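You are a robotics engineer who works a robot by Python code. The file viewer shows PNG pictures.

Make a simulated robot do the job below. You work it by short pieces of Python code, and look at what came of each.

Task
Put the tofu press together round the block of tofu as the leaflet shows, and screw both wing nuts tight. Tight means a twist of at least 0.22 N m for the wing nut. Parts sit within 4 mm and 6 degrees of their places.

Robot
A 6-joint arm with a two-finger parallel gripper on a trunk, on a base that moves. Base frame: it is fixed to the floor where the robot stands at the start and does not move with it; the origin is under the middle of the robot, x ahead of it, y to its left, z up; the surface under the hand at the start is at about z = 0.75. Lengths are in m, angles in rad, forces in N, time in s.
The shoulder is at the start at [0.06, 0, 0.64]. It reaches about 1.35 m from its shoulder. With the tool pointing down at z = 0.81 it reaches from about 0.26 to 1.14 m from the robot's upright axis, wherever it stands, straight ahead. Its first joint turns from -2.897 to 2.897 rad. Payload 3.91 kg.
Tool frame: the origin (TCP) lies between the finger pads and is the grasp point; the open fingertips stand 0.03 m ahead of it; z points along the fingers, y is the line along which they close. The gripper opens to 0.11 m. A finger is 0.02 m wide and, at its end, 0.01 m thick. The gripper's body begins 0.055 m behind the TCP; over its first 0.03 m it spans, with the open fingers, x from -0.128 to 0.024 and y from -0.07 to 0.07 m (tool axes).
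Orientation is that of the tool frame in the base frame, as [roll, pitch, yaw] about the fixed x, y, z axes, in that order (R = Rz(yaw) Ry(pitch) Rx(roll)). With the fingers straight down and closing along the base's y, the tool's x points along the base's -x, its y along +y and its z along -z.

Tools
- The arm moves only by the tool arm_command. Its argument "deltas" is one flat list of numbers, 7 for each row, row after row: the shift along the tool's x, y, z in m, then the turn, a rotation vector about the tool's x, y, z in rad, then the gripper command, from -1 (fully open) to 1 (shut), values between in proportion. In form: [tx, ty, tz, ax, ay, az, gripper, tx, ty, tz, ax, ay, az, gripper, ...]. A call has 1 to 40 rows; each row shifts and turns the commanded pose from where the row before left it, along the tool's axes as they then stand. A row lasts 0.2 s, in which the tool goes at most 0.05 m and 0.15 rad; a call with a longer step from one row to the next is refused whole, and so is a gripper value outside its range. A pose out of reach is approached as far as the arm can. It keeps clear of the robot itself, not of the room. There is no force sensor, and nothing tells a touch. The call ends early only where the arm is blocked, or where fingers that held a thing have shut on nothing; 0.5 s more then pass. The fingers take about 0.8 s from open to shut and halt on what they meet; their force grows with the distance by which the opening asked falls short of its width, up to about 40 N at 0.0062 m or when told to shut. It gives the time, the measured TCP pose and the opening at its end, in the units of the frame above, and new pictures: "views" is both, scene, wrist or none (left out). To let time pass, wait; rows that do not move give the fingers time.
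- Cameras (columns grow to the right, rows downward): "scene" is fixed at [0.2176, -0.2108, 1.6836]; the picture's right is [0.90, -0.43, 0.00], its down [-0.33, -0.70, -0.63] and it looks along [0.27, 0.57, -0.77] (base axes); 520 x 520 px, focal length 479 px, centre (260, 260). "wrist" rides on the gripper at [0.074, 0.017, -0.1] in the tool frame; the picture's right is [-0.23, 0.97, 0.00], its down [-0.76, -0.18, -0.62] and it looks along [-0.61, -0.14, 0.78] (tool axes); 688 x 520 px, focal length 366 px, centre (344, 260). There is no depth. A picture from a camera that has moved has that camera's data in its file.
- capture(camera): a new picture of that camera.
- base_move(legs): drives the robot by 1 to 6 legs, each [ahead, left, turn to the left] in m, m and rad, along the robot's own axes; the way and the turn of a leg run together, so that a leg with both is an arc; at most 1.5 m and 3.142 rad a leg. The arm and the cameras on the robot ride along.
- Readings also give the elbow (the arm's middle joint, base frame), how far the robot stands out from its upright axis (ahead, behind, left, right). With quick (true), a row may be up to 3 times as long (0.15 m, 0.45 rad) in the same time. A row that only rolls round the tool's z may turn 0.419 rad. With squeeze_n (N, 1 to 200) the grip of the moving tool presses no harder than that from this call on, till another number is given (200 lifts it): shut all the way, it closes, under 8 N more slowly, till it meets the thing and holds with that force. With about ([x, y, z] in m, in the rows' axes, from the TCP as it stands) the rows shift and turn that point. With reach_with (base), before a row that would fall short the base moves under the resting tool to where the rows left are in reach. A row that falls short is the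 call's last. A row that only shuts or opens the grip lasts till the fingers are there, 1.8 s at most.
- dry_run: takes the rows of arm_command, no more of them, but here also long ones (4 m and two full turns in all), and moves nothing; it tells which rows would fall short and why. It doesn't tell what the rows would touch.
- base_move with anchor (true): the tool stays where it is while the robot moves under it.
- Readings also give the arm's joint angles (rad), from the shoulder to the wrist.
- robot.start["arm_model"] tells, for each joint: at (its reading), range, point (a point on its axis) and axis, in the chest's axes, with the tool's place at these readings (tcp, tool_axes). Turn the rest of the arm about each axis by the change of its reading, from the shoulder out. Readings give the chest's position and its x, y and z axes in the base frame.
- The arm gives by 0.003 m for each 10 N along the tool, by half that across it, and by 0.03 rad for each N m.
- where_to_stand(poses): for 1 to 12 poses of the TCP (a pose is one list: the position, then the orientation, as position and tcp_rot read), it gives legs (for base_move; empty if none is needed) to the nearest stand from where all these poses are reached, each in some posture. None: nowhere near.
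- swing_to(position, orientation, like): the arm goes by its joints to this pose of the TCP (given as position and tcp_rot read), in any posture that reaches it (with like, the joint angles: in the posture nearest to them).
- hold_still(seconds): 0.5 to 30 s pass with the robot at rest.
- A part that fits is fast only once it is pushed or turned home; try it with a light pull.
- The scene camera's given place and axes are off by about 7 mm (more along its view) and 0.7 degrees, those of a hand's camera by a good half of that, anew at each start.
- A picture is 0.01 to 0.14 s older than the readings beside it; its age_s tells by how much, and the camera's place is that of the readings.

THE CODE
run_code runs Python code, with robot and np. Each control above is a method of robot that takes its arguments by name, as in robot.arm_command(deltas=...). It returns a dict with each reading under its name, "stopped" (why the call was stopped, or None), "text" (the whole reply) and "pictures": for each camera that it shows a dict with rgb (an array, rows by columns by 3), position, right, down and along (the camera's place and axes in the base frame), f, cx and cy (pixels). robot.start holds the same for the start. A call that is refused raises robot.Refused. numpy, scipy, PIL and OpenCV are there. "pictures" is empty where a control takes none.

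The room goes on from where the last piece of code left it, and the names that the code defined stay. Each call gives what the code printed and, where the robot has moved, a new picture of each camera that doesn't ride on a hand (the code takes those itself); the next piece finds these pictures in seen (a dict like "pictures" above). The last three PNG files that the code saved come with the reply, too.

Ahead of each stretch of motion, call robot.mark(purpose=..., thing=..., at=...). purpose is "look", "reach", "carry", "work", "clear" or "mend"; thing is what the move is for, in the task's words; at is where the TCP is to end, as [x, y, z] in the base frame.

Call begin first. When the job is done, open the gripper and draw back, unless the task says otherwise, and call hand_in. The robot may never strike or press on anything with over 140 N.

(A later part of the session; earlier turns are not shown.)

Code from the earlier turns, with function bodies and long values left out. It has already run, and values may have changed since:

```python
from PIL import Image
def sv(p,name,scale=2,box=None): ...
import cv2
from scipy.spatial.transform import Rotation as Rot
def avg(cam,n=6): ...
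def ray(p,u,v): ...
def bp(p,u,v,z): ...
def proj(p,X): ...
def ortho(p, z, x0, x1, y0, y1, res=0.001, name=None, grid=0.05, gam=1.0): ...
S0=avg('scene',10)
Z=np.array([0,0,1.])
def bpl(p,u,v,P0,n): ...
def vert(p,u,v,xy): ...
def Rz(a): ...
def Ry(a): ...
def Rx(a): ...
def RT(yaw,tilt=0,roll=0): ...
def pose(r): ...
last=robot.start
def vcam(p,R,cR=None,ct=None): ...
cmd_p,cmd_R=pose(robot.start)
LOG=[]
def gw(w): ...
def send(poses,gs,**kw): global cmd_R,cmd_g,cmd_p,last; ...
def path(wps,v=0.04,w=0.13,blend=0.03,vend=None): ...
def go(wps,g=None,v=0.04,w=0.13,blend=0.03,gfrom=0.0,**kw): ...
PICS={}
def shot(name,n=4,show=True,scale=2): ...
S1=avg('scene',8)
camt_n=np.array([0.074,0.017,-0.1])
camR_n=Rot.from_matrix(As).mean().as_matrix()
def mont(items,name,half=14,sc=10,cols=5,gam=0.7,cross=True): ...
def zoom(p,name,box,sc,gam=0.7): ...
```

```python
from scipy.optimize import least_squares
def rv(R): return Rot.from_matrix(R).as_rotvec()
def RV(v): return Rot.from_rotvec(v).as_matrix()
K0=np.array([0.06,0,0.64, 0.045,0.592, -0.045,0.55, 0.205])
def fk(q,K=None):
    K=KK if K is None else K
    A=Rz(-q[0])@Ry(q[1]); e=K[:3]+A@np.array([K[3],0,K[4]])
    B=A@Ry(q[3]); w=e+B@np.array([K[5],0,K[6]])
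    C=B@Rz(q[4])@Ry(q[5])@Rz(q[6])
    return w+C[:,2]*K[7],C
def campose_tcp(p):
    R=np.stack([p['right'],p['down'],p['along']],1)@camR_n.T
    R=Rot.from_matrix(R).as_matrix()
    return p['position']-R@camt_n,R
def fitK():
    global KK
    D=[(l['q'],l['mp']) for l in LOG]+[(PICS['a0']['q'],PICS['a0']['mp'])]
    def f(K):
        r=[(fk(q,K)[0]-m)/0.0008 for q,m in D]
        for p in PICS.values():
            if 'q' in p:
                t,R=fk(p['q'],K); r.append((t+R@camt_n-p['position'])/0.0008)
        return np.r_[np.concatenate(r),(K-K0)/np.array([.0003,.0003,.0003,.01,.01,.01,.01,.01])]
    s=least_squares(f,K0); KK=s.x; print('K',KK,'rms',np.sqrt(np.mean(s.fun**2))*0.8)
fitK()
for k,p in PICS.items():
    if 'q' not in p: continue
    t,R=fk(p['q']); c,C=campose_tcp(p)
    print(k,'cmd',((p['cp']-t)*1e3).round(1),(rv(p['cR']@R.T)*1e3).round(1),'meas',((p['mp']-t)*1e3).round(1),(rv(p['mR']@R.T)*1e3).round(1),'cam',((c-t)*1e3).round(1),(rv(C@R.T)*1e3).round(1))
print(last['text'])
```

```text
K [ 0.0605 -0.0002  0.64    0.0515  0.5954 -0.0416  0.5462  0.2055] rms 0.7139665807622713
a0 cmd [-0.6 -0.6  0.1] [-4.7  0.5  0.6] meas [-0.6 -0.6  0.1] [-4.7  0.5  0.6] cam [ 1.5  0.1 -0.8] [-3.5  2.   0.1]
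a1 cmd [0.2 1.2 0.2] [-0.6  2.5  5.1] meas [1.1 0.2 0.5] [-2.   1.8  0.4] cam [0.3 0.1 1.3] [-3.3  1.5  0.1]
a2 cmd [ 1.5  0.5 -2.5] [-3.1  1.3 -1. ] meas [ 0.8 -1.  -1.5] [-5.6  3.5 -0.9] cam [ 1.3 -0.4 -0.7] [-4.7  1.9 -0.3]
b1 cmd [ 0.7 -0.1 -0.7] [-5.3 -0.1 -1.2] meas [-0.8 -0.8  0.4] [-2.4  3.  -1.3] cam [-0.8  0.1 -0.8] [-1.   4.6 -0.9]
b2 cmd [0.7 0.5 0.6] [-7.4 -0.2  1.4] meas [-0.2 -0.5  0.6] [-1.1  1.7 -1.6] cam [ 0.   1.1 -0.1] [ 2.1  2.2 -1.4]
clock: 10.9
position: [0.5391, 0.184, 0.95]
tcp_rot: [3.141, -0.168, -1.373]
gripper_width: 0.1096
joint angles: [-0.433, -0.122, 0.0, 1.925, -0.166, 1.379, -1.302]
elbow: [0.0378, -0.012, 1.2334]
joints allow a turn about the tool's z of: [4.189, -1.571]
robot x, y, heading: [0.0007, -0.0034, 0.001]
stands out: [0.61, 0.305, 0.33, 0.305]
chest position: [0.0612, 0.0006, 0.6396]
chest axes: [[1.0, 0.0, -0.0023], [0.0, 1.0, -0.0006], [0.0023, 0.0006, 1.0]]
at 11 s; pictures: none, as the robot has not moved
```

```python
K0=np.array([0.06,0,0.64, 0.05,0.594, -0.045,0.55, 0.205, 0,0,0,0,0,0])
def fk(q,K=None):
    K=KK if K is None else K
    A=Rz(-q[0]+K[8])@Ry(q[1]+K[9]); e=K[:3]+A@np.array([K[3],0,K[4]])
    B=A@Ry(q[3]+K[10]); w=e+B@np.array([K[5],0,K[6]])
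    C=B@Rz(q[4]+K[11])@Ry(q[5]+K[12])@Rz(q[6]+K[13])
    return w+C[:,2]*K[7],C
def fitK():
    global KK
    D=[(l['q'],l['mp'],l['mR']) for l in LOG]+[(PICS['a0']['q'],PICS['a0']['mp'],PICS['a0']['mR'])]+[(p['q'],)+campose_tcp(p) for p in PICS.values() if 'q' in p]
    def f(K):
        r=[]
        for q,m,M in D:
            t,R=fk(q,K); r+=[(t-m)/0.0008,rv(R@M.T)/0.0013]
        return np.r_[np.concatenate(r),(K-K0)/np.array([.0005,.0005,.0005,.01,.01,.01,.01,.01]+[.003]*6)]
    s=least_squares(f,K0,loss='soft_l1',f_scale=2); KK=s.x; print('K',KK,'rms',np.sqrt(np.mean(s.fun**2)))
fitK()
def fused(p):
    t,R=fk(p['q']); c,C=campose_tcp(p)
    return (t*1.5+c+p['mp'])/3.5, Rot.from_matrix([R,C,p['mR']]).mean().as_matrix()
def now():
    t,R=fk(np.array(last['joint angles'])); m,M=pose(last)
    c,C=campose_tcp(robot.capture(camera='wrist')['pictures']['wrist'])
    return (t*1.5+c+m)/3.5, Rot.from_matrix([R,C,M]).mean().as_matrix()
PR={}; X={}; OBS=[]
def par(n,v,s):
    v=np.atleast_1d(np.array(v,float)); PR[n]=(v,np.broadcast_to(np.array(s,float),v.shape)); X[n]=v.copy()
par('wt',[0,0,0],[.004,.004,.008]); par('wr',[0,0,0],.008); par('st',[0,0,0],[.007,.007,.02]); par('sr',[0,0,0],.013)
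par('wf',0,.01); par('wk',0,.01); par('sf',0,.005)
def tcp_of(k,X):
    t,R=FU[k]; d=X.get('v_'+k)
    return (t,R) if d is None else (t+d[:3],RV(d[3:])@R)
def cam(k,X_=None):
    X_=X if X_ is None else X_
    if k[0]=='S':
        p=PICS[k]; A0=Rot.from_matrix(np.stack([p['right'],p['down'],p['along']],1)).as_matrix(); A=A0@RV(X_['sr'])
        return dict(position=p['position']+A0@X_['st'],right=A[:,0],down=A[:,1],along=A[:,2],f=p['f']*(1+X_['sf'][0]),cx=260.,cy=260.,k=0,rgb=p['rgb'])
    if k=='T': t,R=np.zeros(3),np.eye(3)
    else:
        if k not in FU: FU[k]=fused(PICS[k])
        t,R=tcp_of(k,X_)
    c=vcam(t,R,camR_n@RV(X_['wr']),camt_n+camR_n@X_['wt']); c['f']=365.5*(1+X_['wf'][0]); c['k']=X_['wk'][0]
    if k!='T': c['rgb']=PICS[k]['rgb']
    return c
def proj(p,P):
    P=np.asarray(P,float)-p['position']; zc=P@p['along']; a=(P@p['right'])/zc; b=(P@p['down'])/zc
    s=p['f']*(1+p.get('k',0)*np.minimum(a*a+b*b,3))
    return np.stack([p['cx']+s*a,p['cy']+s*b],-1)
def ray(p,u,v):
    a0=(u-p['cx'])/p['f']; b0=(v-p['cy'])/p['f']; a,b=a0,b0
    for _ in range(4): s=1+p.get('k',0)*(a*a+b*b); a,b=a0/s,b0/s
    d=p['along']+p['right']*a+p['down']*b
    return d/np.linalg.norm(d)
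FU={}
def ob(k,fn,u,v,s=0.5,lab=''):
    if k[0] not in 'ST' and 'v_'+k not in PR: par('v_'+k,[0]*6,[.0004]*3+[.0007]*3)
    OBS.append((k,fn,u,v,s,lab))
def pt(name,obs,z=0.76,zs=1,s=0.5):
    if name not in PR: par(name,bp(cam(obs[0][0]),obs[0][1],obs[0][2],z),[1,1,zs])
    for o in obs: ob(o[0],lambda X,n=name:X[n],o[1],o[2],o[3] if len(o)>3 else s,name)
def solve(free=None,show=(),thr=2.5):
    names=list(PR) if free is None else list(free); idx=np.cumsum([0]+[len(PR[n][0]) for n in names])
    mu=np.concatenate([PR[n][0] for n in names]); sg=np.concatenate([PR[n][1] for n in names])
    def un(x): Y=dict(X); Y.update({n:x[idx[i]:idx[i+1]] for i,n in enumerate(names)}); return Y
    views=sorted({o[0] for o in OBS}); G={k:[o for o in OBS if o[0]==k] for k in views}
    UV={k:np.array([o[2:4] for o in G[k]]) for k in views}; SS={k:np.array([[o[4]] for o in G[k]]) for k in views}
    def f(x):
        Y=un(x)
        return np.r_[np.concatenate([((proj(cam(k,Y),np.array([o[1](Y) for o in G[k]]))-UV[k])/SS[k]).ravel() for k in views]),(x-mu)/sg]
    s=least_squares(f,np.concatenate([X[n] for n in names]),x_scale=np.minimum(sg,0.01),loss='soft_l1',f_scale=2,max_nfev=30)
    X.update(un(s.x)); sd=np.sqrt(np.diag(np.linalg.inv(s.jac.T@s.jac))); OO=[o for k in views for o in G[k]]
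    r=s.fun[:2*len(OO)].reshape(-1,2); print('rms',np.sqrt(np.mean(r**2)).round(2),'n',len(OO))
    for o,e in zip(OO,r):
        if np.abs(e).max()>thr: print('  out',o[0],o[5],(e*o[4]).round(1))
    for i,n in enumerate(names):
        if show=='all' or n in show: print(n,(X[n]*1e3).round(1),'+-',(sd[idx[i]:idx[i+1]]*1e3).round(1))
def loc(P,a,b,z):
    c,s=np.cos(P[2]),np.sin(P[2]); return np.array([P[0]+c*a-s*b,P[1]+s*a+c*b,z])
par('B',[0.41,0.67,0.2],[1,1,1]); par('Bz',[0.77,0.84,0.87],1); par('Bd',[0.026,0.04,0.07,0.07,0.11,0.09],1) # gi,go,BW,gl,BL,post
def bpt(n):
    if n[:4]=='stud': return lambda X:loc(X['B'],0,(1 if n[4]=='L' else -1)*X['Bd'][5],X['Bz'][2])
    if n[:2]=='sh': return lambda X:loc(X['B'],0,(1 if n[2]=='L' else -1)*X['Bd'][5],X['Bz'][1])
    sa=1 if n[1]=='F' else -1; sb=1 if n[2]=='L' else -1
    ia=2 if n[0] in 'ce' else (1 if (n[3]=='f')==(sa>0) else 0); ib=4 if n[0]=='c' else 3
    return lambda X:loc(X['B'],sa*X['Bd'][ia],sb*X['Bd'][ib],X['Bz'][0])
for k,n,u,v in [('a1','gNRn',239.5,59.7),('a1','gNRf',242.6,78.4),('a1','gNLn',451.3,60.5),('a1','gNLf',447.8,79.6),('a1','cNR',178.0,14.7),('a1','gFRn',253.2,148.7),('a1','gFRf',255.5,162.4),('a1','gFLn',436.2,149.5),('a1','gFLf',434,163.6),('a1','cNL',512.2,16.6),('a1','cFR',218.4,190.2),('a1','cFL',469.9,191.6),('a1','studR',180.8,171.0),('a1','shR',197,150.2),('a1','eNR',233,15),('a1','eFR',259.3,190.7),('a1','eFL',429.8,191.3),
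 ('a0','studR',561.9,149.5),('a0','gNRn',517.5,33.6),('a0','gNRf',520.3,51.2),('a0','cNR',455.8,17),('a0','shR',539.3,130.2),
 ('b1','gNRn',459.9,92.7),('b1','gNRf',445.5,101.7),('b1','gFRn',388.6,136.7),('b1','gFRf',375.9,144.6),('b1','cNR',476.3,27.4),('b1','gFLn',453.8,239),('b1','gFLf',444,243.5),('b1','cFR',327.4,128.7),('b1','studR',430.6,172.1),('b1','shR',421.8,146.9),('b1','eNR',492.6,72.8),('b1','eFR',350.8,160.3),('b1','eFL',423.2,253.7),
 ('S','studR',125+701/9,165+497/9),('S','studL',125+327/9,165+101/9),('S','cNR',125+560/9,165+923/9),('S','cFR',125+968/9,165+695/9),('S','eNR',125+487/9,165+828/9),('S','gNRf',125+618/9,165+755/9),('S','gFRf',125+822/9,165+643/9),('S','gFLf',125+533/9,165+339/9),('S','gNLf',125+332/9,165+436/9)]:
    ob(k,bpt(n),u,v,0.5,n)
pt('knot',[('b1',286.5,200),('a1',286.8,254.1)],0.75,s=0.8)
pt('leafc',[('b1',313.7,292.5),('a1',408.5,301.5),('a2',202,25.7),('S',243,179.8)],0.75,s=0.8)
pt('stand',[('b1',224,337),('S',292.3,154.2)],0.75,s=0.8)
pt('lTR',[('a2',525-1227/4,330-85/4),('S',711/2.5,203/2.5)],1.0,s=0.8)
pt('lTL',[('a2',525-107/4,330-186/4),('S',499/2.5,62/2.5)],1.0,s=0.8)
pt('hole1',[('b2',270+172/6,160+362/6),('S',255+66.3,295+30.2)],s=0.4)
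pt('pl1',[('b2',353/2,79/2),('S',255+128.6,295+68)],s=0.7)
pt('pl2',[('b2',517/2,352/2),('S',255+86.6,295+39.7)],s=0.7)
pt('peg',[('b2',181/2,98/2),('S',345+61.2,255+94.8)],s=0.7)
pt('tf1',[('b2',15/2,366/2),('S',345+71.6,255+44)],0.78,s=0.9)
pt('tf2',[('b2',102/2,480/2),('S',345+53,255+30.2)],0.78,s=0.9)
pt('tf3',[('b2',305/2,416/2),('S',345+24.3,255+54.8)],0.78,s=0.9)
# long walls
par('WA',[0.475,0.2,0.2],1); par('WB',[0.55,0.21,0.2],1); par('Wd',[0.006,0.047,0.066,0.075,0.81],1)
def wpt(w,sa,sb,i): return lambda X:loc(X[w],sa*X['Wd'][0],sb*X['Wd'][i],X['Wd'][4])
z1=lambda u,v:(270+u/6,5+v/6); z2=lambda u,v:(270+u/6,160+v/6); zs=lambda u,v:(255+u/10,295+v/10)
for k,w,sa,sb,i,uv in [('b2','WB',1,-1,1,z1(222,632)),('b2','WB',-1,-1,1,z1(335,602)),('b2','WB',1,1,1,z2(452,592)),('b2','WB',-1,1,1,z2(548,570)),('b2','WB',1,-1,3,z1(149,354)),('b2','WB',-1,-1,3,z1(268,320)),('b2','WB',1,1,3,z2(502,765)),('b2','WB',-1,1,3,z2(588,742)),
  ('b2','WA',1,-1,1,z1(973,443)),('b2','WA',-1,-1,1,z1(1096,414)),('b2','WA',1,1,1,z2(1070,474)),('b2','WA',-1,1,1,z2(1173,454)),('b2','WA',1,-1,3,z1(942,138)),('b2','WA',-1,-1,3,z1(1071,104)),('b2','WA',1,1,3,z2(1092,655)),('b2','WA',-1,1,3,z2(1186,639)),
  ('S','WB',1,1,1,zs(494,214)),('S','WB',1,-1,1,zs(832,566)),('S','WB',-1,-1,1,zs(786,594)),('S','WB',1,1,3,zs(422,138)),('S','WA',1,1,1,zs(222,394)),('S','WA',1,-1,1,zs(553,766)),('S','WA',-1,-1,1,zs(502,797)),('S','WA',1,1,3,zs(148,313))]:
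    ob(k,wpt(w,sa,sb,i),*uv,0.5,'%s%d%d%d'%(w,sa,sb,i))
solve(show='all')
T=cam('T'); print(T['position'])
for (u,v),y in [((488.3,140.2),1),((487.7,189),1),((195.3,203),-1),((216.7,242.7),-1)]: print(bpl(T,u,v,np.array([0,y*0.0548,0]),np.array([0,1.,0])))
```

```text
K [ 0.0602  0.0002  0.64    0.0506  0.5952 -0.0429  0.5467  0.2048 -0.0014  0.0015  0.0015  0.0006  0.0006 -0.0009] rms 0.8218136626112178
rms 0.54 n 94
wt [0.9 2.2 6.9] +- [0.9 1.8 2.4]
wr [-5.2  3.1 -1.2] +- [2.2 2.3 1.8]
st [-2.3 -7.6 -9.5] +- [4.4 4.3 6.1]
sr [ 6.3 -2.7  1. ] +- [3.5 3.8 2.3]
wf [1.5] +- [4.8]
wk [-4.3] +- [4.6]
sf [-0.7] +- [4.7]
B [411.6 671.1 201.3] +- [0.6 0.6 2.2]
Bz [773.7 848.3 880.3] +- [2.4 2.4 2.4]
Bd [ 28.3  41.5  69.8  80.6 119.6  99.5] +- [0.2 0.2 0.2 0.2 0.3 0.3]
v_a1 [-0.1  0.1 -0.   0.1  0.2  0.2] +- [0.4 0.4 0.4 0.7 0.7 0.7]
v_a0 [ 0.  -0.1 -0.3 -0.  -0.1 -0.1] +- [0.4 0.4 0.4 0.7 0.7 0.7]
v_b1 [-0.1  0.   0.3  0.1 -0.  -0.1] +- [0.4 0.4 0.4 0.7 0.7 0.7]
knot [587.  638.7 748.8] +- [1.4 1.1 3. ]
leafc [633.7 803.4 748.3] +- [1.7 1.3 3.1]
v_a2 [ 0.  -0.1 -0.  -0.1  0.  -0.1] +- [0.4 0.4 0.4 0.7 0.7 0.7]
stand [822.7 846.  750.1] +- [ 8.3 10.   8.7]
lTR [ 777.7  834.7 1015.3] +- [3.1 1.6 2.4]
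lTL [ 689.2 1243.1 1016.1] +- [4.4 6.6 2.6]
hole1 [585.2 254.9 766.6] +- [1.4 2.4 6.1]
v_b2 [ 0.1 -0.   0.  -0.  -0.  -0. ] +- [0.4 0.4 0.4 0.7 0.7 0.7]
pl1 [662.3 119.2 757.1] +- [2.2 1.1 5.4]
pl2 [617.  218.2 758.1] +- [3.  3.  9.8]
peg [724.4 123.4 761.1] +- [3.1 1.2 5.3]
tf1 [815.  214.5 780. ] +- [6.4 2.5 6.9]
tf2 [797.9 264.2 782.9] +- [7.8 4.3 8.6]
tf3 [694.8 232.5 791.5] +- [10.   6.6 16.7]
WA [474.1 195.7 202.7] +- [0.7 0.9 2.8]
WB [548.2 211.2 203.7] +- [0.7 0.9 2.8]
Wd [  5.9  52.9  66.   78.6 817.3] +- [   0.1    0.4 1000.     0.6    3.1]
[ 0.0679  0.0165 -0.096 ]
[0.0111 0.0548 0.0283]
[-0.008   0.0548  0.0281]
[ 0.0115 -0.0548  0.0272]
[-0.0075 -0.0548  0.0269]
at 11 s; pictures: none, as the robot has not moved
```

```python
par('F',[0.0098,0.03,0.0],[.001,.003,.0005])
def fpt(sx,sy,w): return lambda X:np.array([sx*X['F'][0],sy*(w/2+X['F'][2]),X['F'][1]])
for (u,v),sx,sy in [((488.3,140.2),1,1),((487.7,189),-1,1),((195.3,203),1,-1),((216.7,242.7),-1,-1)]: ob('T',fpt(sx,sy,0.1096),u,v,0.6,'finger')
PR['Bd']=(np.array([.0284,.0416,.07,.081,.12,.1]),np.array([1,1,.0003,1,.0003,.0002]))
solve(show=['wt','wr','wf','wk','B','Bz','Bd','WA','WB','Wd','F','knot','pl1'])
print(cam('T')['position'])
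WB=X['WB'].copy()
go([((WB[0],WB[1],0.875),RT(90+np.degrees(WB[2])))],g=gw(0.045),v=0.03)
shot('b3');
```

```text
rms 0.55 n 98
wt [1.7 2.3 8.2] +- [0.3 1.3 2. ]
wr [-4.9  2.4 -1. ] +- [2.1 1.9 1.3]
wf [-0.9] +- [4.5]
wk [-6.1] +- [4.3]
B [411.8 671.9 200.8] +- [0.5 0.4 1.8]
Bz [772.8 847.6 879.6] +- [1.7 1.7 1.7]
Bd [ 28.4  41.5  69.9  80.7 119.9  99.8] +- [0.2 0.2 0.2 0.2 0.2 0.2]
knot [587.4 639.2 747.9] +- [1.3 1.  2.5]
pl1 [661.7 119.3 757. ] +- [2.2 0.9 5. ]
WA [473.7 196.  202.2] +- [0.6 0.7 2.5]
WB [547.7 211.4 203.1] +- [0.5 0.8 2.5]
Wd [  5.9  52.8  66.   78.5 816.9] +- [   0.1    0.4 1000.     0.5    2.5]
F [ 9.7 30.4  0.9] +- [0.1 2.  0.4]
[ 0.0669  0.0171 -0.095 ]
t 12.3 pos [0.5476 0.2097 0.8756] err mm [-0.1 -1.7  0.6] rot mrad [-2.8 -1.2 -3.3] w 0.0446 stop None q [-0.408, -0.079, 0.0, 2.016, -0.005, 1.201, -1.358]
b3 cam in tool(meas) [ 0.0726  0.0169 -0.0994] (cmd) [ 0.0739  0.0177 -0.1002]
at 12 s; pictures: scene, b3.png
```

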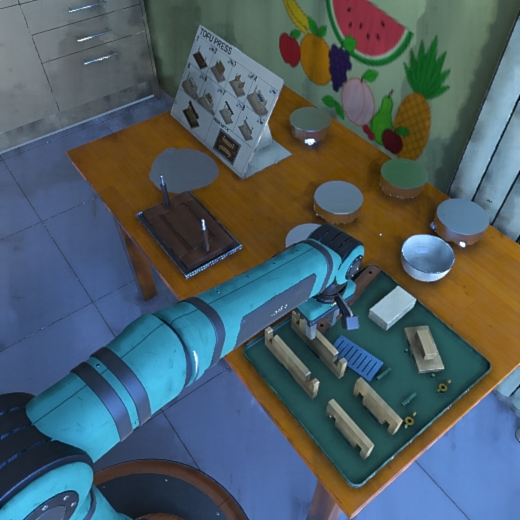

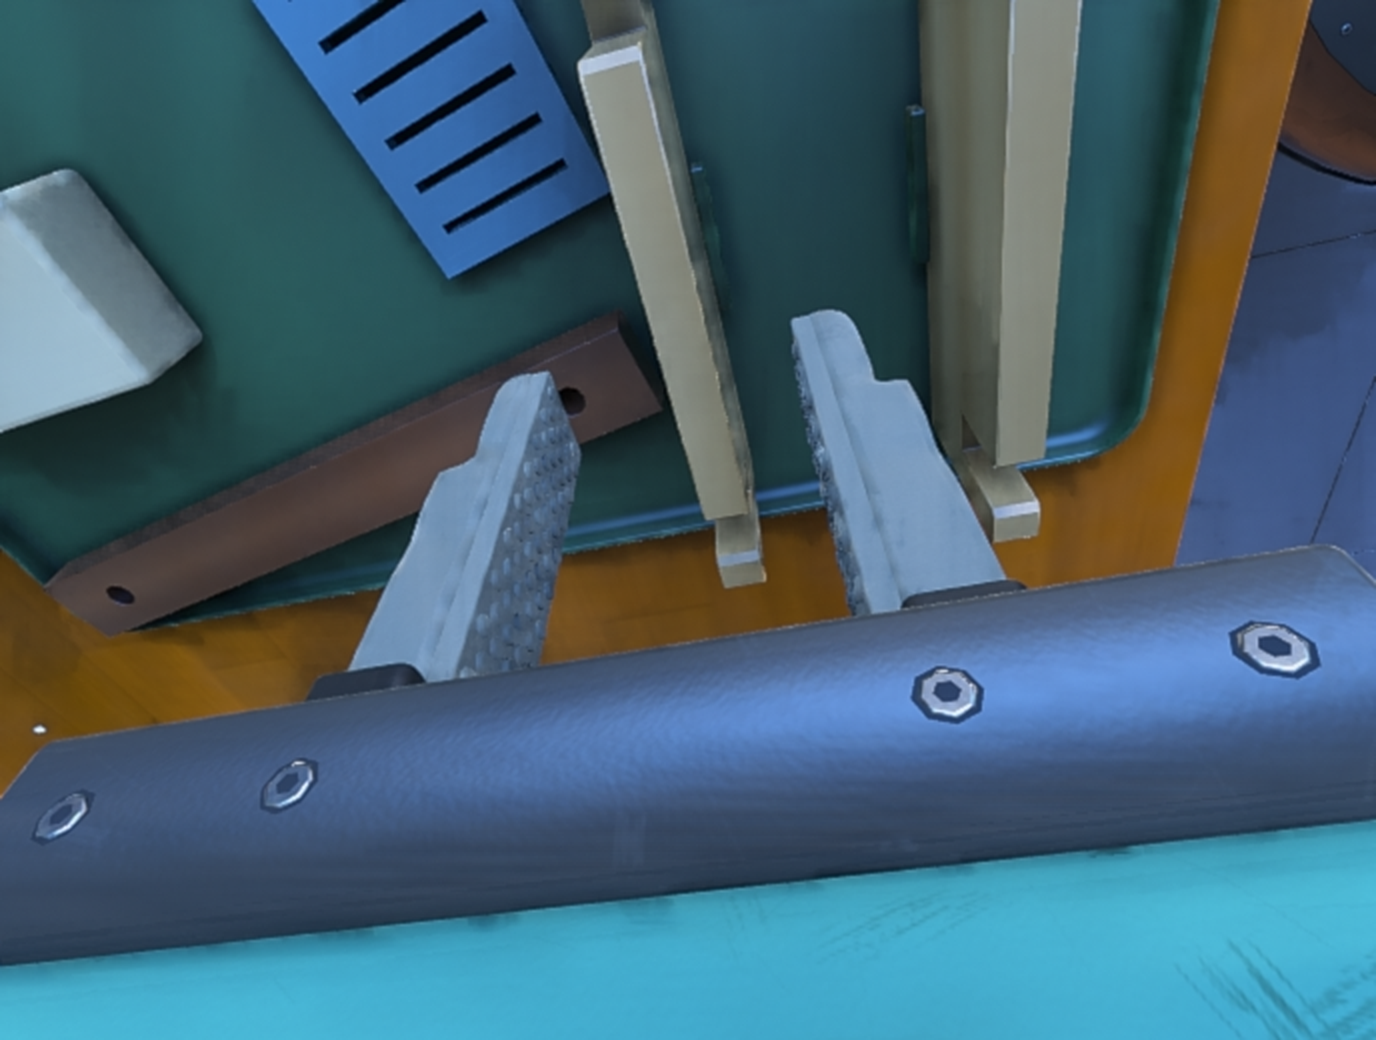

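```python
def pred(k,items,name='m.png',**kw):
    global PEND
    c=cam(k); PEND=[]
    for lab,fn in items:
        cc=cam('T') if lab.startswith('T') else c
        u,v=proj(cc,fn(X)); PEND.append((k,fn,u,v,lab))
    mont([(k,u,v,'%d %s'%(i,lab)) for i,(k,fn,u,v,lab) in enumerate(PEND)],name,**kw)
def acc(picks,s=0.5,cols=5,n=280,sc=10):
    # picks: montage pixel coordinates
    for x,y in picks:
        i=int(y//n)*cols+int(x//n); k,fn,u,v,lab=PEND[i]
        ob('T' if lab.startswith('T') else k,fn,u+(x%n-n/2)/sc,v+(y%n-n/2)/sc,s,lab)
def P_(n): return (n,lambda X:X[n])
pred('b3',[('WB%d%d%d'%a,wpt('WB',*a)) for a in [(1,-1,1),(-1,-1,1),(1,1,1),(-1,1,1),(1,1,3),(-1,1,3)]]+[('WA%d%d%d'%a,wpt('WA',*a)) for a in [(1,1,1),(-1,1,1),(1,1,3),(-1,1,3)]]+[P_('pl2'),P_('hole1')]+[('Tf%d%d'%a,fpt(*a,0.0446)) for a in [(1,1),(1,-1),(-1,-1)]])
```

```text
at 12 s; pictures: m.png
```

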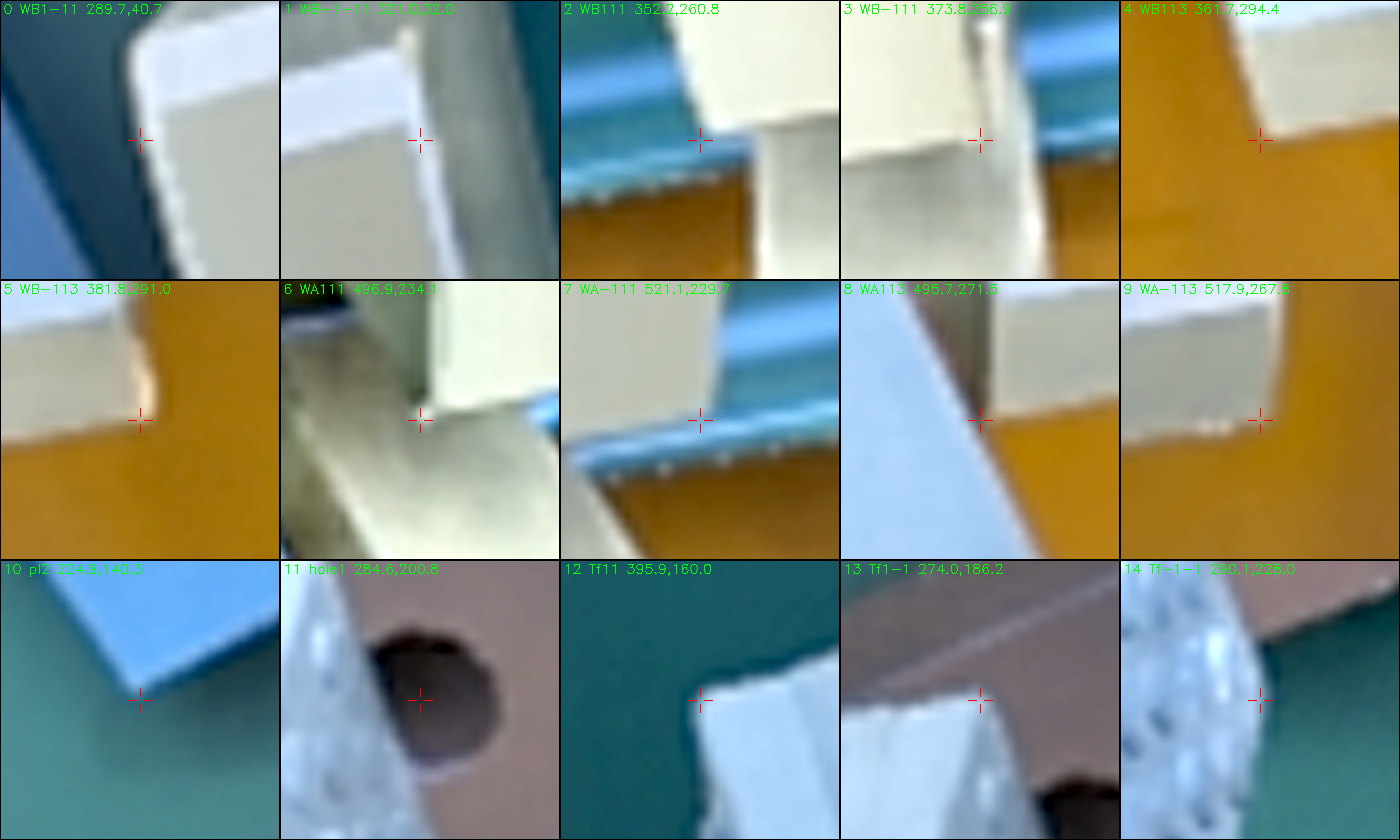

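```python
acc([(138,121),(418,115),(702,134),(981,139),(1267,140),(146,420),(432,413),(712,418),(990,418),(1273,421),(137,697),(430,699),(695,692),(986,690),(1268,690)])
fitK(); FU.clear(); [cam(k) for k in PICS]
solve(show=['wt','wr','wf','wk','B','Bz','WA','WB','Wd','F','knot','pl1','pl2','hole1','v_b2','v_b3'])
def offs(p=None,R=None,n=6):
    # mean of (true - commanded) over the last free-air stops
    L=[l for l in LOG if not l.get('contact')][-n:]; d=[];e=[]
    for l in L:
        t,Q=fk(l['q']); d.append((1.5*t+l['mp'])/2.5-l['cp']); e.append((rv(Q@l['cR'].T)+rv(l['mR']@l['cR'].T))/2)
    return np.array(d),np.array(e)
d,e=offs(); print((d*1e3).round(1),(e*1e3).round(1))
def st():
    t,R=now(); print(' true',(t*1e3).round(1),'true-cmd',((t-cmd_p)*1e3).round(1),'rot',(rv(R@cmd_R.T)*1e3).round(1),'w',last['gripper_width']); return t,R
def grip(g,**kw): return send([(cmd_p,cmd_R)],[g],**kw)
dP=d.mean(0)
WB=X['WB'].copy()
go([(np.array([WB[0],WB[1],0.812])-dP,RT(90+np.degrees(WB[2]+0.002)))],v=0.025)
st()
grip(1)
G=st(); shot('b4');
```

```text
K [ 0.0603  0.0004  0.6399  0.051   0.5942 -0.0444  0.5461  0.2055 -0.0012  0.0012  0.0012  0.0008  0.0011 -0.0012] rms 0.8756158359849875
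rms 0.56 n 113
wt [1.6 2.2 9.5] +- [0.3 1.2 1.6]
wr [-5.1  2.6 -1.6] +- [2.  1.7 1.3]
wf [-3.7] +- [3.8]
wk [-7.6] +- [4.2]
B [411.8 671.9 201.7] +- [0.4 0.4 1.7]
Bz [772.7 847.5 879.5] +- [1.5 1.5 1.5]
knot [587.4 639.3 747.8] +- [1.3 1.  2.4]
hole1 [583.9 253.9 769.1] +- [0.8 1.7 3.8]
v_b2 [ 0.1 -0.2  0.1 -0.1  0.1  0.1] +- [0.3 0.3 0.4 0.7 0.7 0.7]
pl1 [661.6 119.5 757.7] +- [2.1 0.7 4.8]
pl2 [615.7 217.6 760.8] +- [2.3 2.4 7. ]
WA [474.  195.9 203.4] +- [0.4 0.5 2.2]
WB [547.8 211.3 204.5] +- [0.3 0.5 2. ]
Wd [  5.9  52.6  66.   78.3 817.4] +- [   0.1    0.3 1000.     0.4    2. ]
F [ 9.7 30.4  0.6] +- [0.1 1.7 0.2]
v_b3 [ 0.   0.2 -0.1 -0.  -0.1 -0.1] +- [0.3 0.3 0.4 0.7 0.7 0.7]
[[ 0.3 -1.3 -0. ]
 [-0.9 -1.1  1.6]
 [-1.  -0.2  0.8]
 [-0.8 -0.7 -0.3]
 [-0.2 -1.9  0.5]] [[-1.8 -0.4 -5. ]
 [-1.4  1.2  0.2]
 [ 3.1  2.9  0.5]
 [ 6.5  2.9 -2.4]
 [-3.2 -1.4 -4.9]]
t 13.9 pos [0.5471 0.2113 0.8117] err mm [-1.2 -1.1  0.2] rot mrad [-2.3  1.1  0.3] w 0.0446 stop None q [-0.412, -0.038, 0.0, 2.098, -0.005, 1.082, -1.365]
 true [547.  211.9 811.5] true-cmd [-1.3 -0.4  0. ] rot [-3.6  1.2  0.5] w 0.0446
t 14.6 pos [0.5469 0.2117 0.8119] err mm [-1.4 -0.7  0.4] rot mrad [-1.8 -1.   0.3] w 0.0112 stop None q [-0.412, -0.04, 0.0, 2.1, -0.003, 1.08, -1.365]
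 true [546.5 212.2 811.7] true-cmd [-1.8 -0.2  0.2] rot [-2.  -0.5  0.1] w 0.0112
b4 cam in tool(meas) [ 0.0721  0.0171 -0.0999] (cmd) [ 0.0723  0.0186 -0.1004]
at 15 s; pictures: scene, b4.png
```

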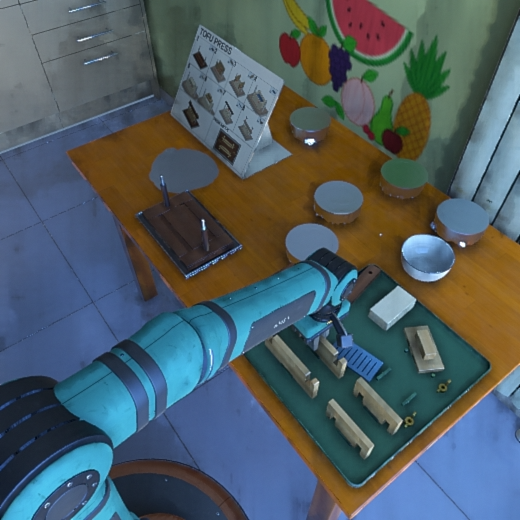

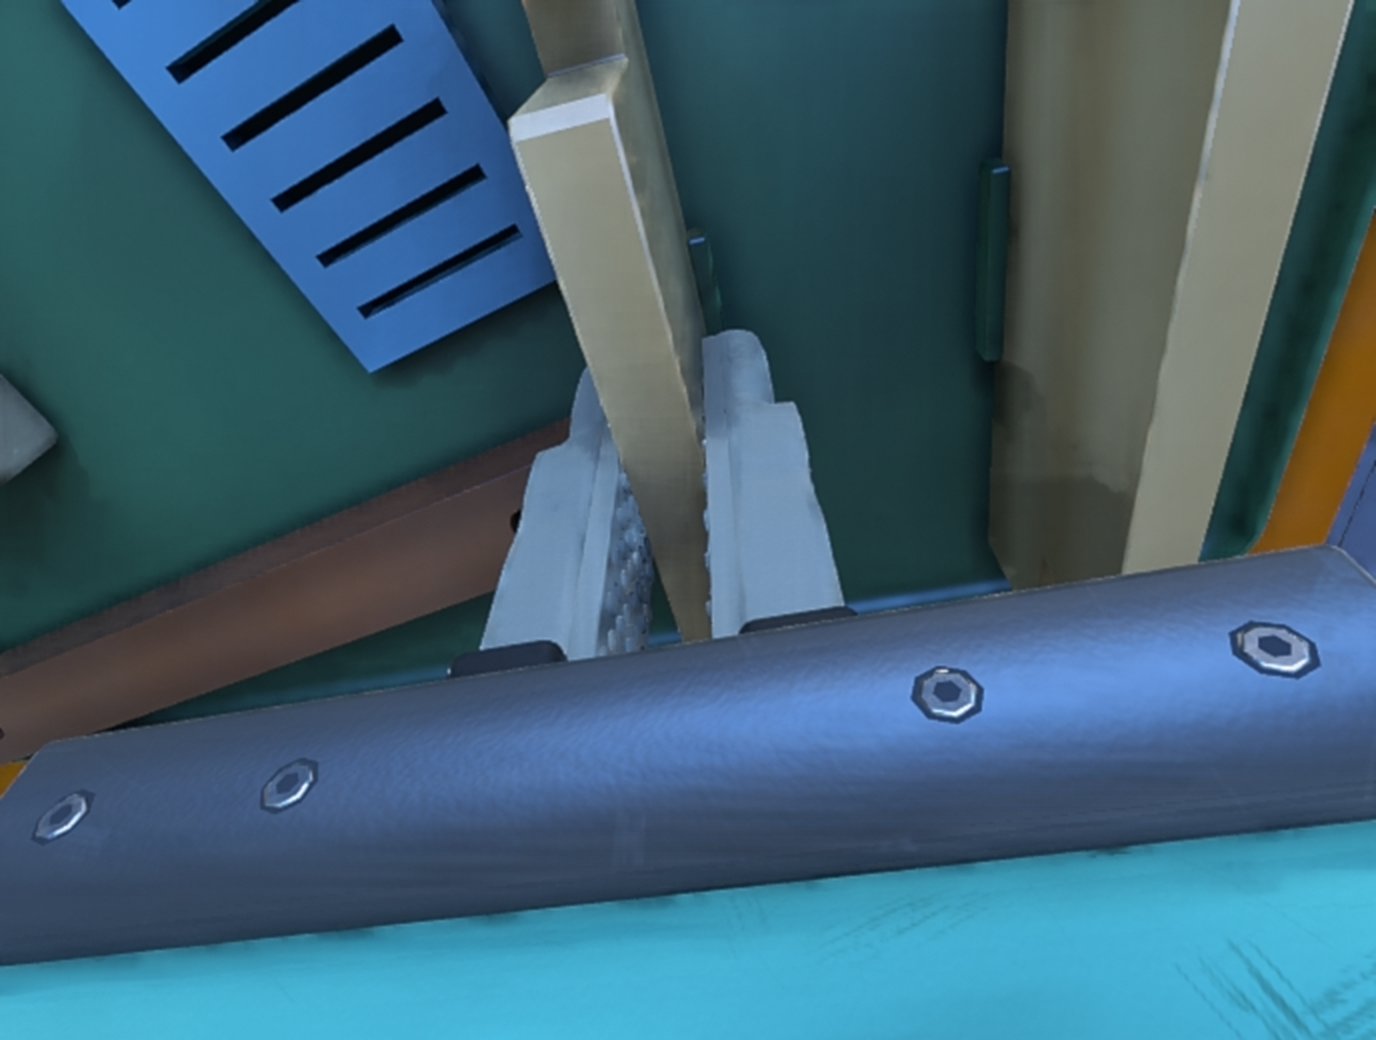

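```python
PICS['S0']=S0;PICS['S1']=S1
def overlay(k,segs,name,box=None,sc=2,gam=0.8,c=None):
    c=cam(k) if c is None else c; rgb=PICS[k]['rgb']; box=box or (0,0,rgb.shape[1],rgb.shape[0])
    im=Image.fromarray((255*(rgb/255.)**gam).astype(np.uint8)).crop(box); im=np.array(im.resize((int(im.width*sc),int(im.height*sc)),Image.BICUBIC))
    for s in segs:
        col=(255,0,0)
        if isinstance(s,tuple): s,col=s
        s=np.array(s); s=np.concatenate([np.linspace(s[i],s[i+1],6) for i in range(len(s)-1)])
        s=s[(s-c['position'])@c['along']>0.01]
        if len(s)<2: continue
        uv=((proj(c,s)-box[:2])*sc-0.5)*16
        cv2.polylines(im,[uv.round().astype(np.int32)],False,col,1,cv2.LINE_AA,4)
    if name: Image.fromarray(im).save(name)
    return im
def boxsegs(t,R,lo,hi,col=(255,0,0)):
    f=lambda x,y,z:t+R@np.array([x,y,z]); q=[(lo[0],lo[1]),(hi[0],lo[1]),(hi[0],hi[1]),(lo[0],hi[1]),(lo[0],lo[1])]
    return [([f(x,y,z) for x,y in q],col) for z in (lo[2],hi[2])]+[([f(x,y,lo[2]),f(x,y,hi[2])],col) for x,y in q[:4]]
ims=[]
for s,w,box in [('S0','a0',(180,140,280,270)),('S1','a1',(130,70,230,200)),('S','a2',(100,10,200,140))]:
    t,R=fused(PICS[w])
    ims.append(overlay(s,boxsegs(t,R,(-0.128,-0.04,-0.13),(-0.1,0.04,-0.08))+boxsegs(t,R,(-0.01,-0.065,-0.03),(0.01,-0.055,0.03),(0,255,0)),None,box,8))
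for i,m in enumerate(ims): Image.fromarray(m).save('z%d.png'%i)
```

```text
at 15 s; pictures: z0.png, z1.png, z2.png
```

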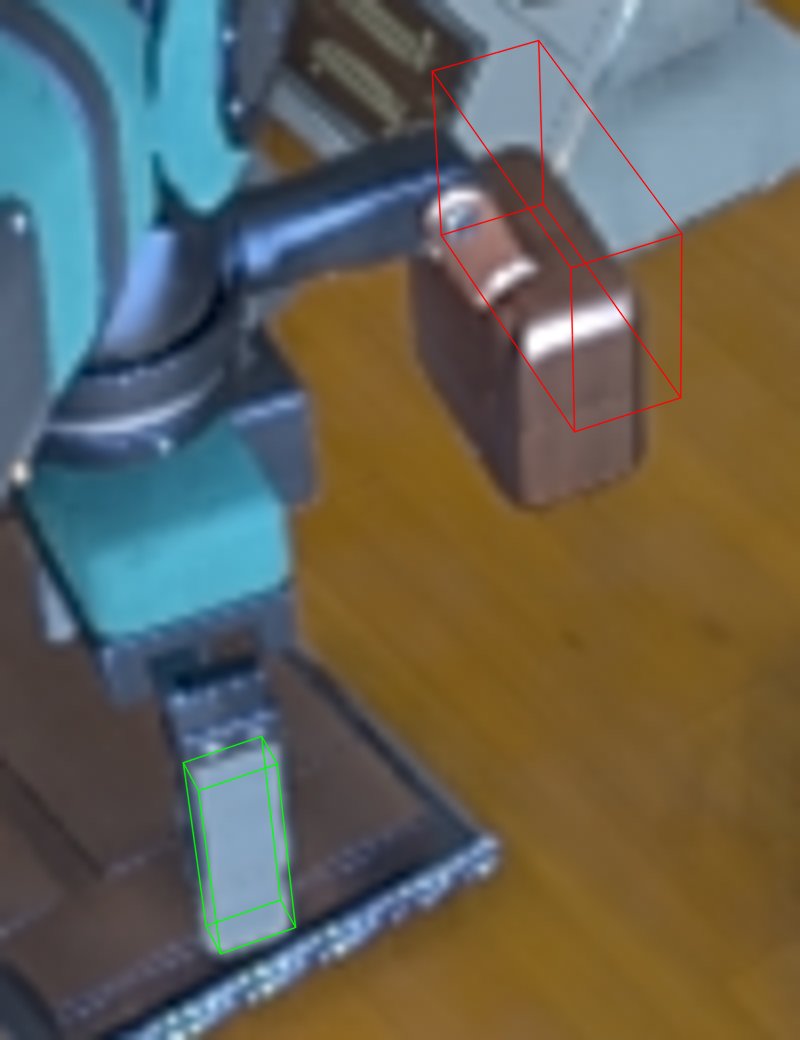

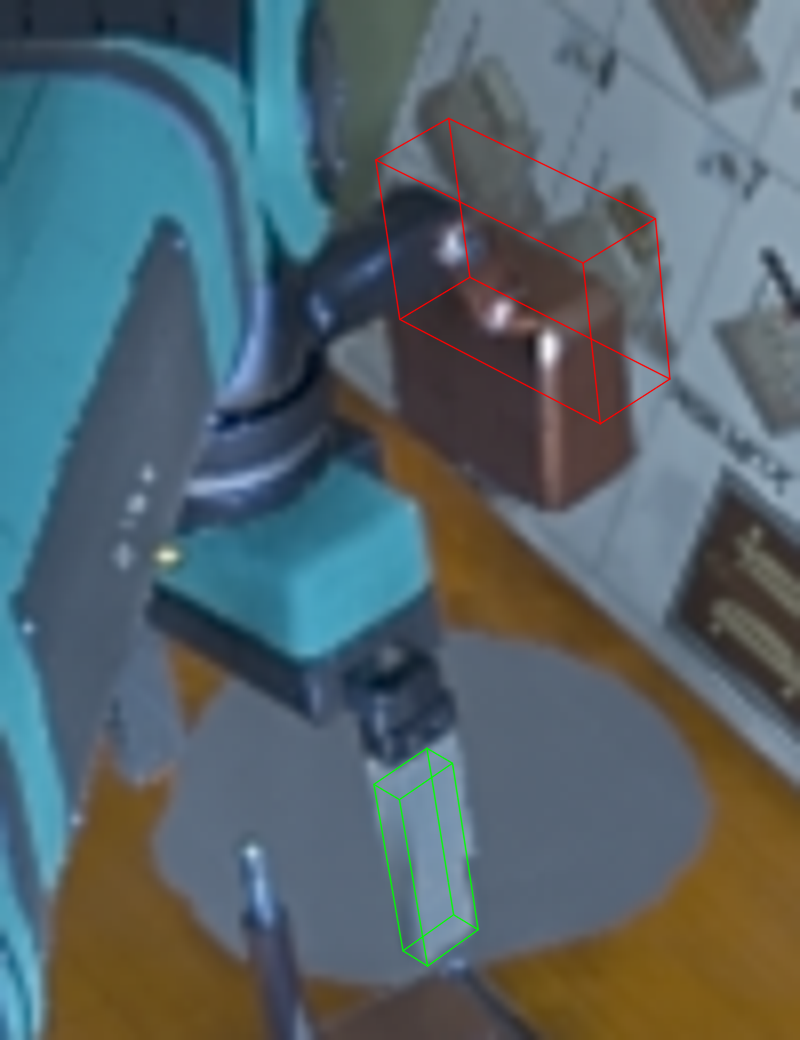

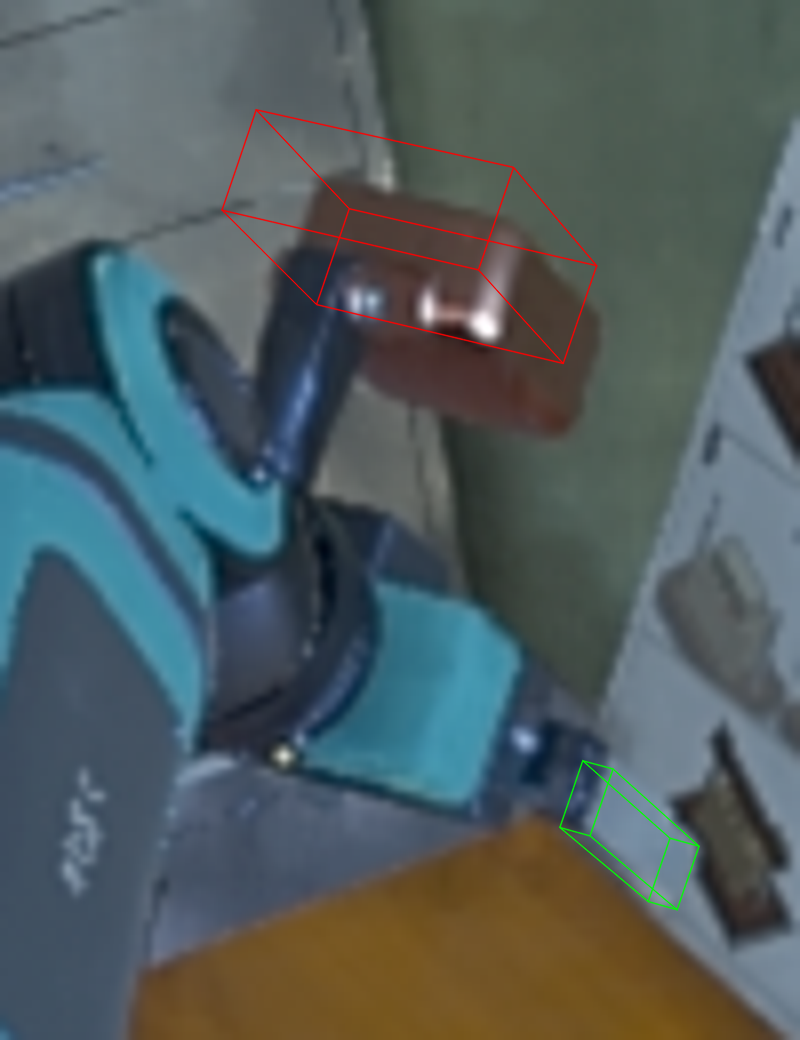

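```python
VW={'S0':('a0',(180,140,280,270)),'S1':('a1',(130,70,230,200)),'S':('a2',(100,10,200,140))}
# (view, ix(0 outer,1 inner), iy(0 -,1 +), iz(0 top,1 bottom), u,v)
oo=[('S0',1,0,1,522,514),('S0',0,0,1,647,470),('S0',1,0,0,520,340),('S0',0,0,0,643,297),('S0',1,1,1,413,355),('S0',0,1,0,528,138),('S1',1,0,1,553,516),('S1',0,0,1,637,462),('S1',1,0,0,546,338),('S1',0,0,0,622,285),('S1',1,1,1,400,418),('S',1,0,1,566,442),('S',1,0,0,487,335),('S',0,0,0,518,228),('S',0,1,0,320,168),('S',0,0,1,603,325)]
def f(x):
    r=[]
    for s,ix,iy,iz,u,v in oo:
        w,box=VW[s]; t,R=fused(PICS[w])
        r.append(proj(cam(s),t+R@(x[:3]+Ry(x[6])@(x[3:6]*(2*np.array([ix,iy,iz])-1))))-(np.array([u,v])/8+box[:2]))
    return np.concatenate(r)
s=least_squares(f,[-0.1,0,-0.09,0.015,0.035,0.025,0]); print(s.x,np.abs(s.fun).max(), np.sqrt(np.diag(np.linalg.inv(s.jac.T@s.jac)))*0.6)
x=s.x
for ix in (0,1): print(x[:3]+Ry(x[6])@(x[3:6]*np.array([2*ix-1,1,1])))
```

```text
[-0.1063  0.0013 -0.0795  0.0165  0.0325  0.0276  0.0203] 1.231429378902419 [0.0008 0.0013 0.0013 0.0003 0.0005 0.0004 0.0117]
[-0.1222  0.0338 -0.0516]
[-0.0893  0.0338 -0.0523]
at 15 s; pictures: none, as the robot has not moved
```

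```python
WA=X['WA']; Ua=np.array([np.cos(WA[2]),np.sin(WA[2]),0]); Va=np.cross(Z,Ua)
for uv in [(988/2,541/2),(1007/2,20/2)]:
    q=bpl(cam('b4'),*uv,loc(WA,0.006,0,0),Ua); print(q,(q-loc(WA,0,0,0))@Va)
robot.mark(purpose='mend',thing='first long wall of the tofu press',at=[WB[0],WB[1],0.825])
grip(gw(0.022))
go([(cmd_p+[0.0008,0,0.0135],cmd_R)],v=0.015)
grip(1)
G=st(); shot('b5',show=False)
pred('b5',[('WB%d%d%d'%a,wpt('WB',*a)) for a in [(1,-1,1),(-1,-1,1)]]+[P_('pl2')]+[('Tf%d%d'%a,fpt(*a,0.0112)) for a in [(1,1)]])
sv(PICS['b5'],'b5.png',1.5)
```

```text
[0.4639 0.2745 0.7539] 0.07900086712533308
[0.4884 0.156  0.7531] -0.041995211635191695
t 15.2 pos [0.5472 0.2113 0.8117] err mm [-1.1 -1.1  0.2] rot mrad [-3.8 -1.4  0.3] w 0.0216 stop None q [-0.412, -0.04, 0.0, 2.098, -0.003, 1.08, -1.365]
t 16.2 pos [0.5465 0.212  0.8247] err mm [-2.6 -0.4 -0.3] rot mrad [-3.8 -1.4  0.3] w 0.0216 stop None q [-0.412, -0.047, 0.0, 2.08, -0.003, 1.107, -1.363]
t 16.8 pos [0.5462 0.2122 0.8246] err mm [-2.9 -0.2 -0.4] rot mrad [-3.8 -1.4  0.3] w 0.011 stop None q [-0.412, -0.047, 0.0, 2.08, -0.003, 1.107, -1.363]
 true [547.2 212.4 825. ] true-cmd [-1.9 -0.   0. ] rot [-2.3 -0.5 -0.6] w 0.011
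b5 cam in tool(meas) [ 0.0741  0.0158 -0.1003] (cmd) [ 0.0733  0.0187 -0.1002]
at 17 s; pictures: scene, m.png, b5.png
```

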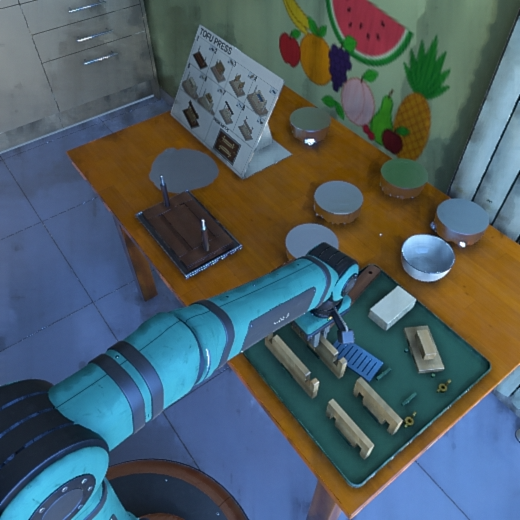

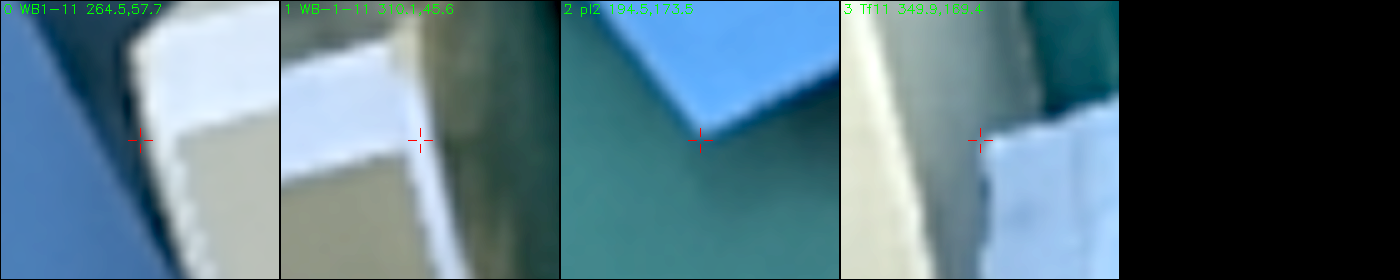

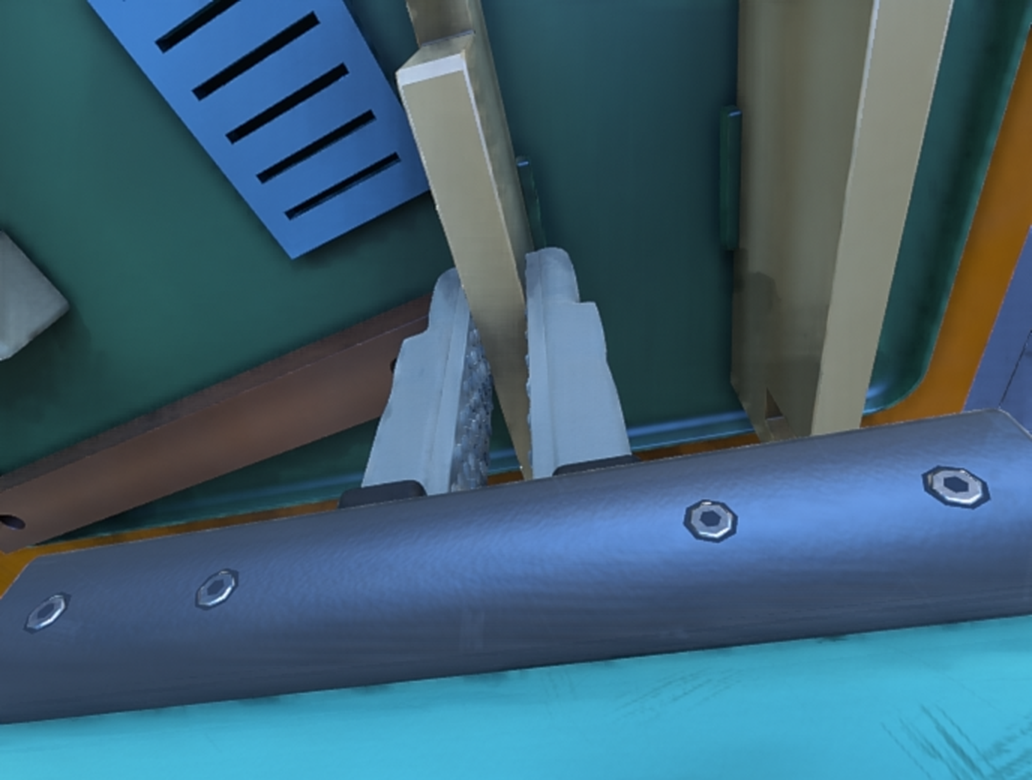

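```python
def BP(a,b,z): return loc(X['B'],a,b,z)
def Byaw(): return np.degrees(X['B'][2])
tgt=BP(0.035,0.0011,0.850); Rw=RT(90+Byaw())
robot.mark(purpose='carry',thing='first long wall of the tofu press',at=list(BP(0.035,0.001,0.836)))
dP=np.array([-0.001,-0.0006,0.0002])
go([(cmd_p+[0,0,0.02],cmd_R),(cmd_p+[0,0,0.10],cmd_R),(tgt-dP+[0,0,0.075],Rw),(tgt-dP,Rw)],v=0.04,blend=0.035)
st(); shot('c1',scale=1.5)
pred('c1',[(n,bpt(n)) for n in ['gNLn','gNLf','eNL','cNL','cFL','eFL']])
```

```text
t 21.9 pos [0.4465 0.6794 0.8511] err mm [-0.4 -1.2  1.3] rot mrad [1.2 3.9 3.1] w 0.011 stop None q [-1.054, 0.34, 0.0, 1.541, 0.003, 1.255, -0.724]
 true [446.6 679.5 851.4] true-cmd [-0.2 -1.2  1.6] rot [2.5 3.2 4.6] w 0.011
c1 cam in tool(meas) [ 0.0735  0.0157 -0.1002] (cmd) [ 0.0749  0.0157 -0.1014]
at 22 s; pictures: scene, c1.png, m.png
```

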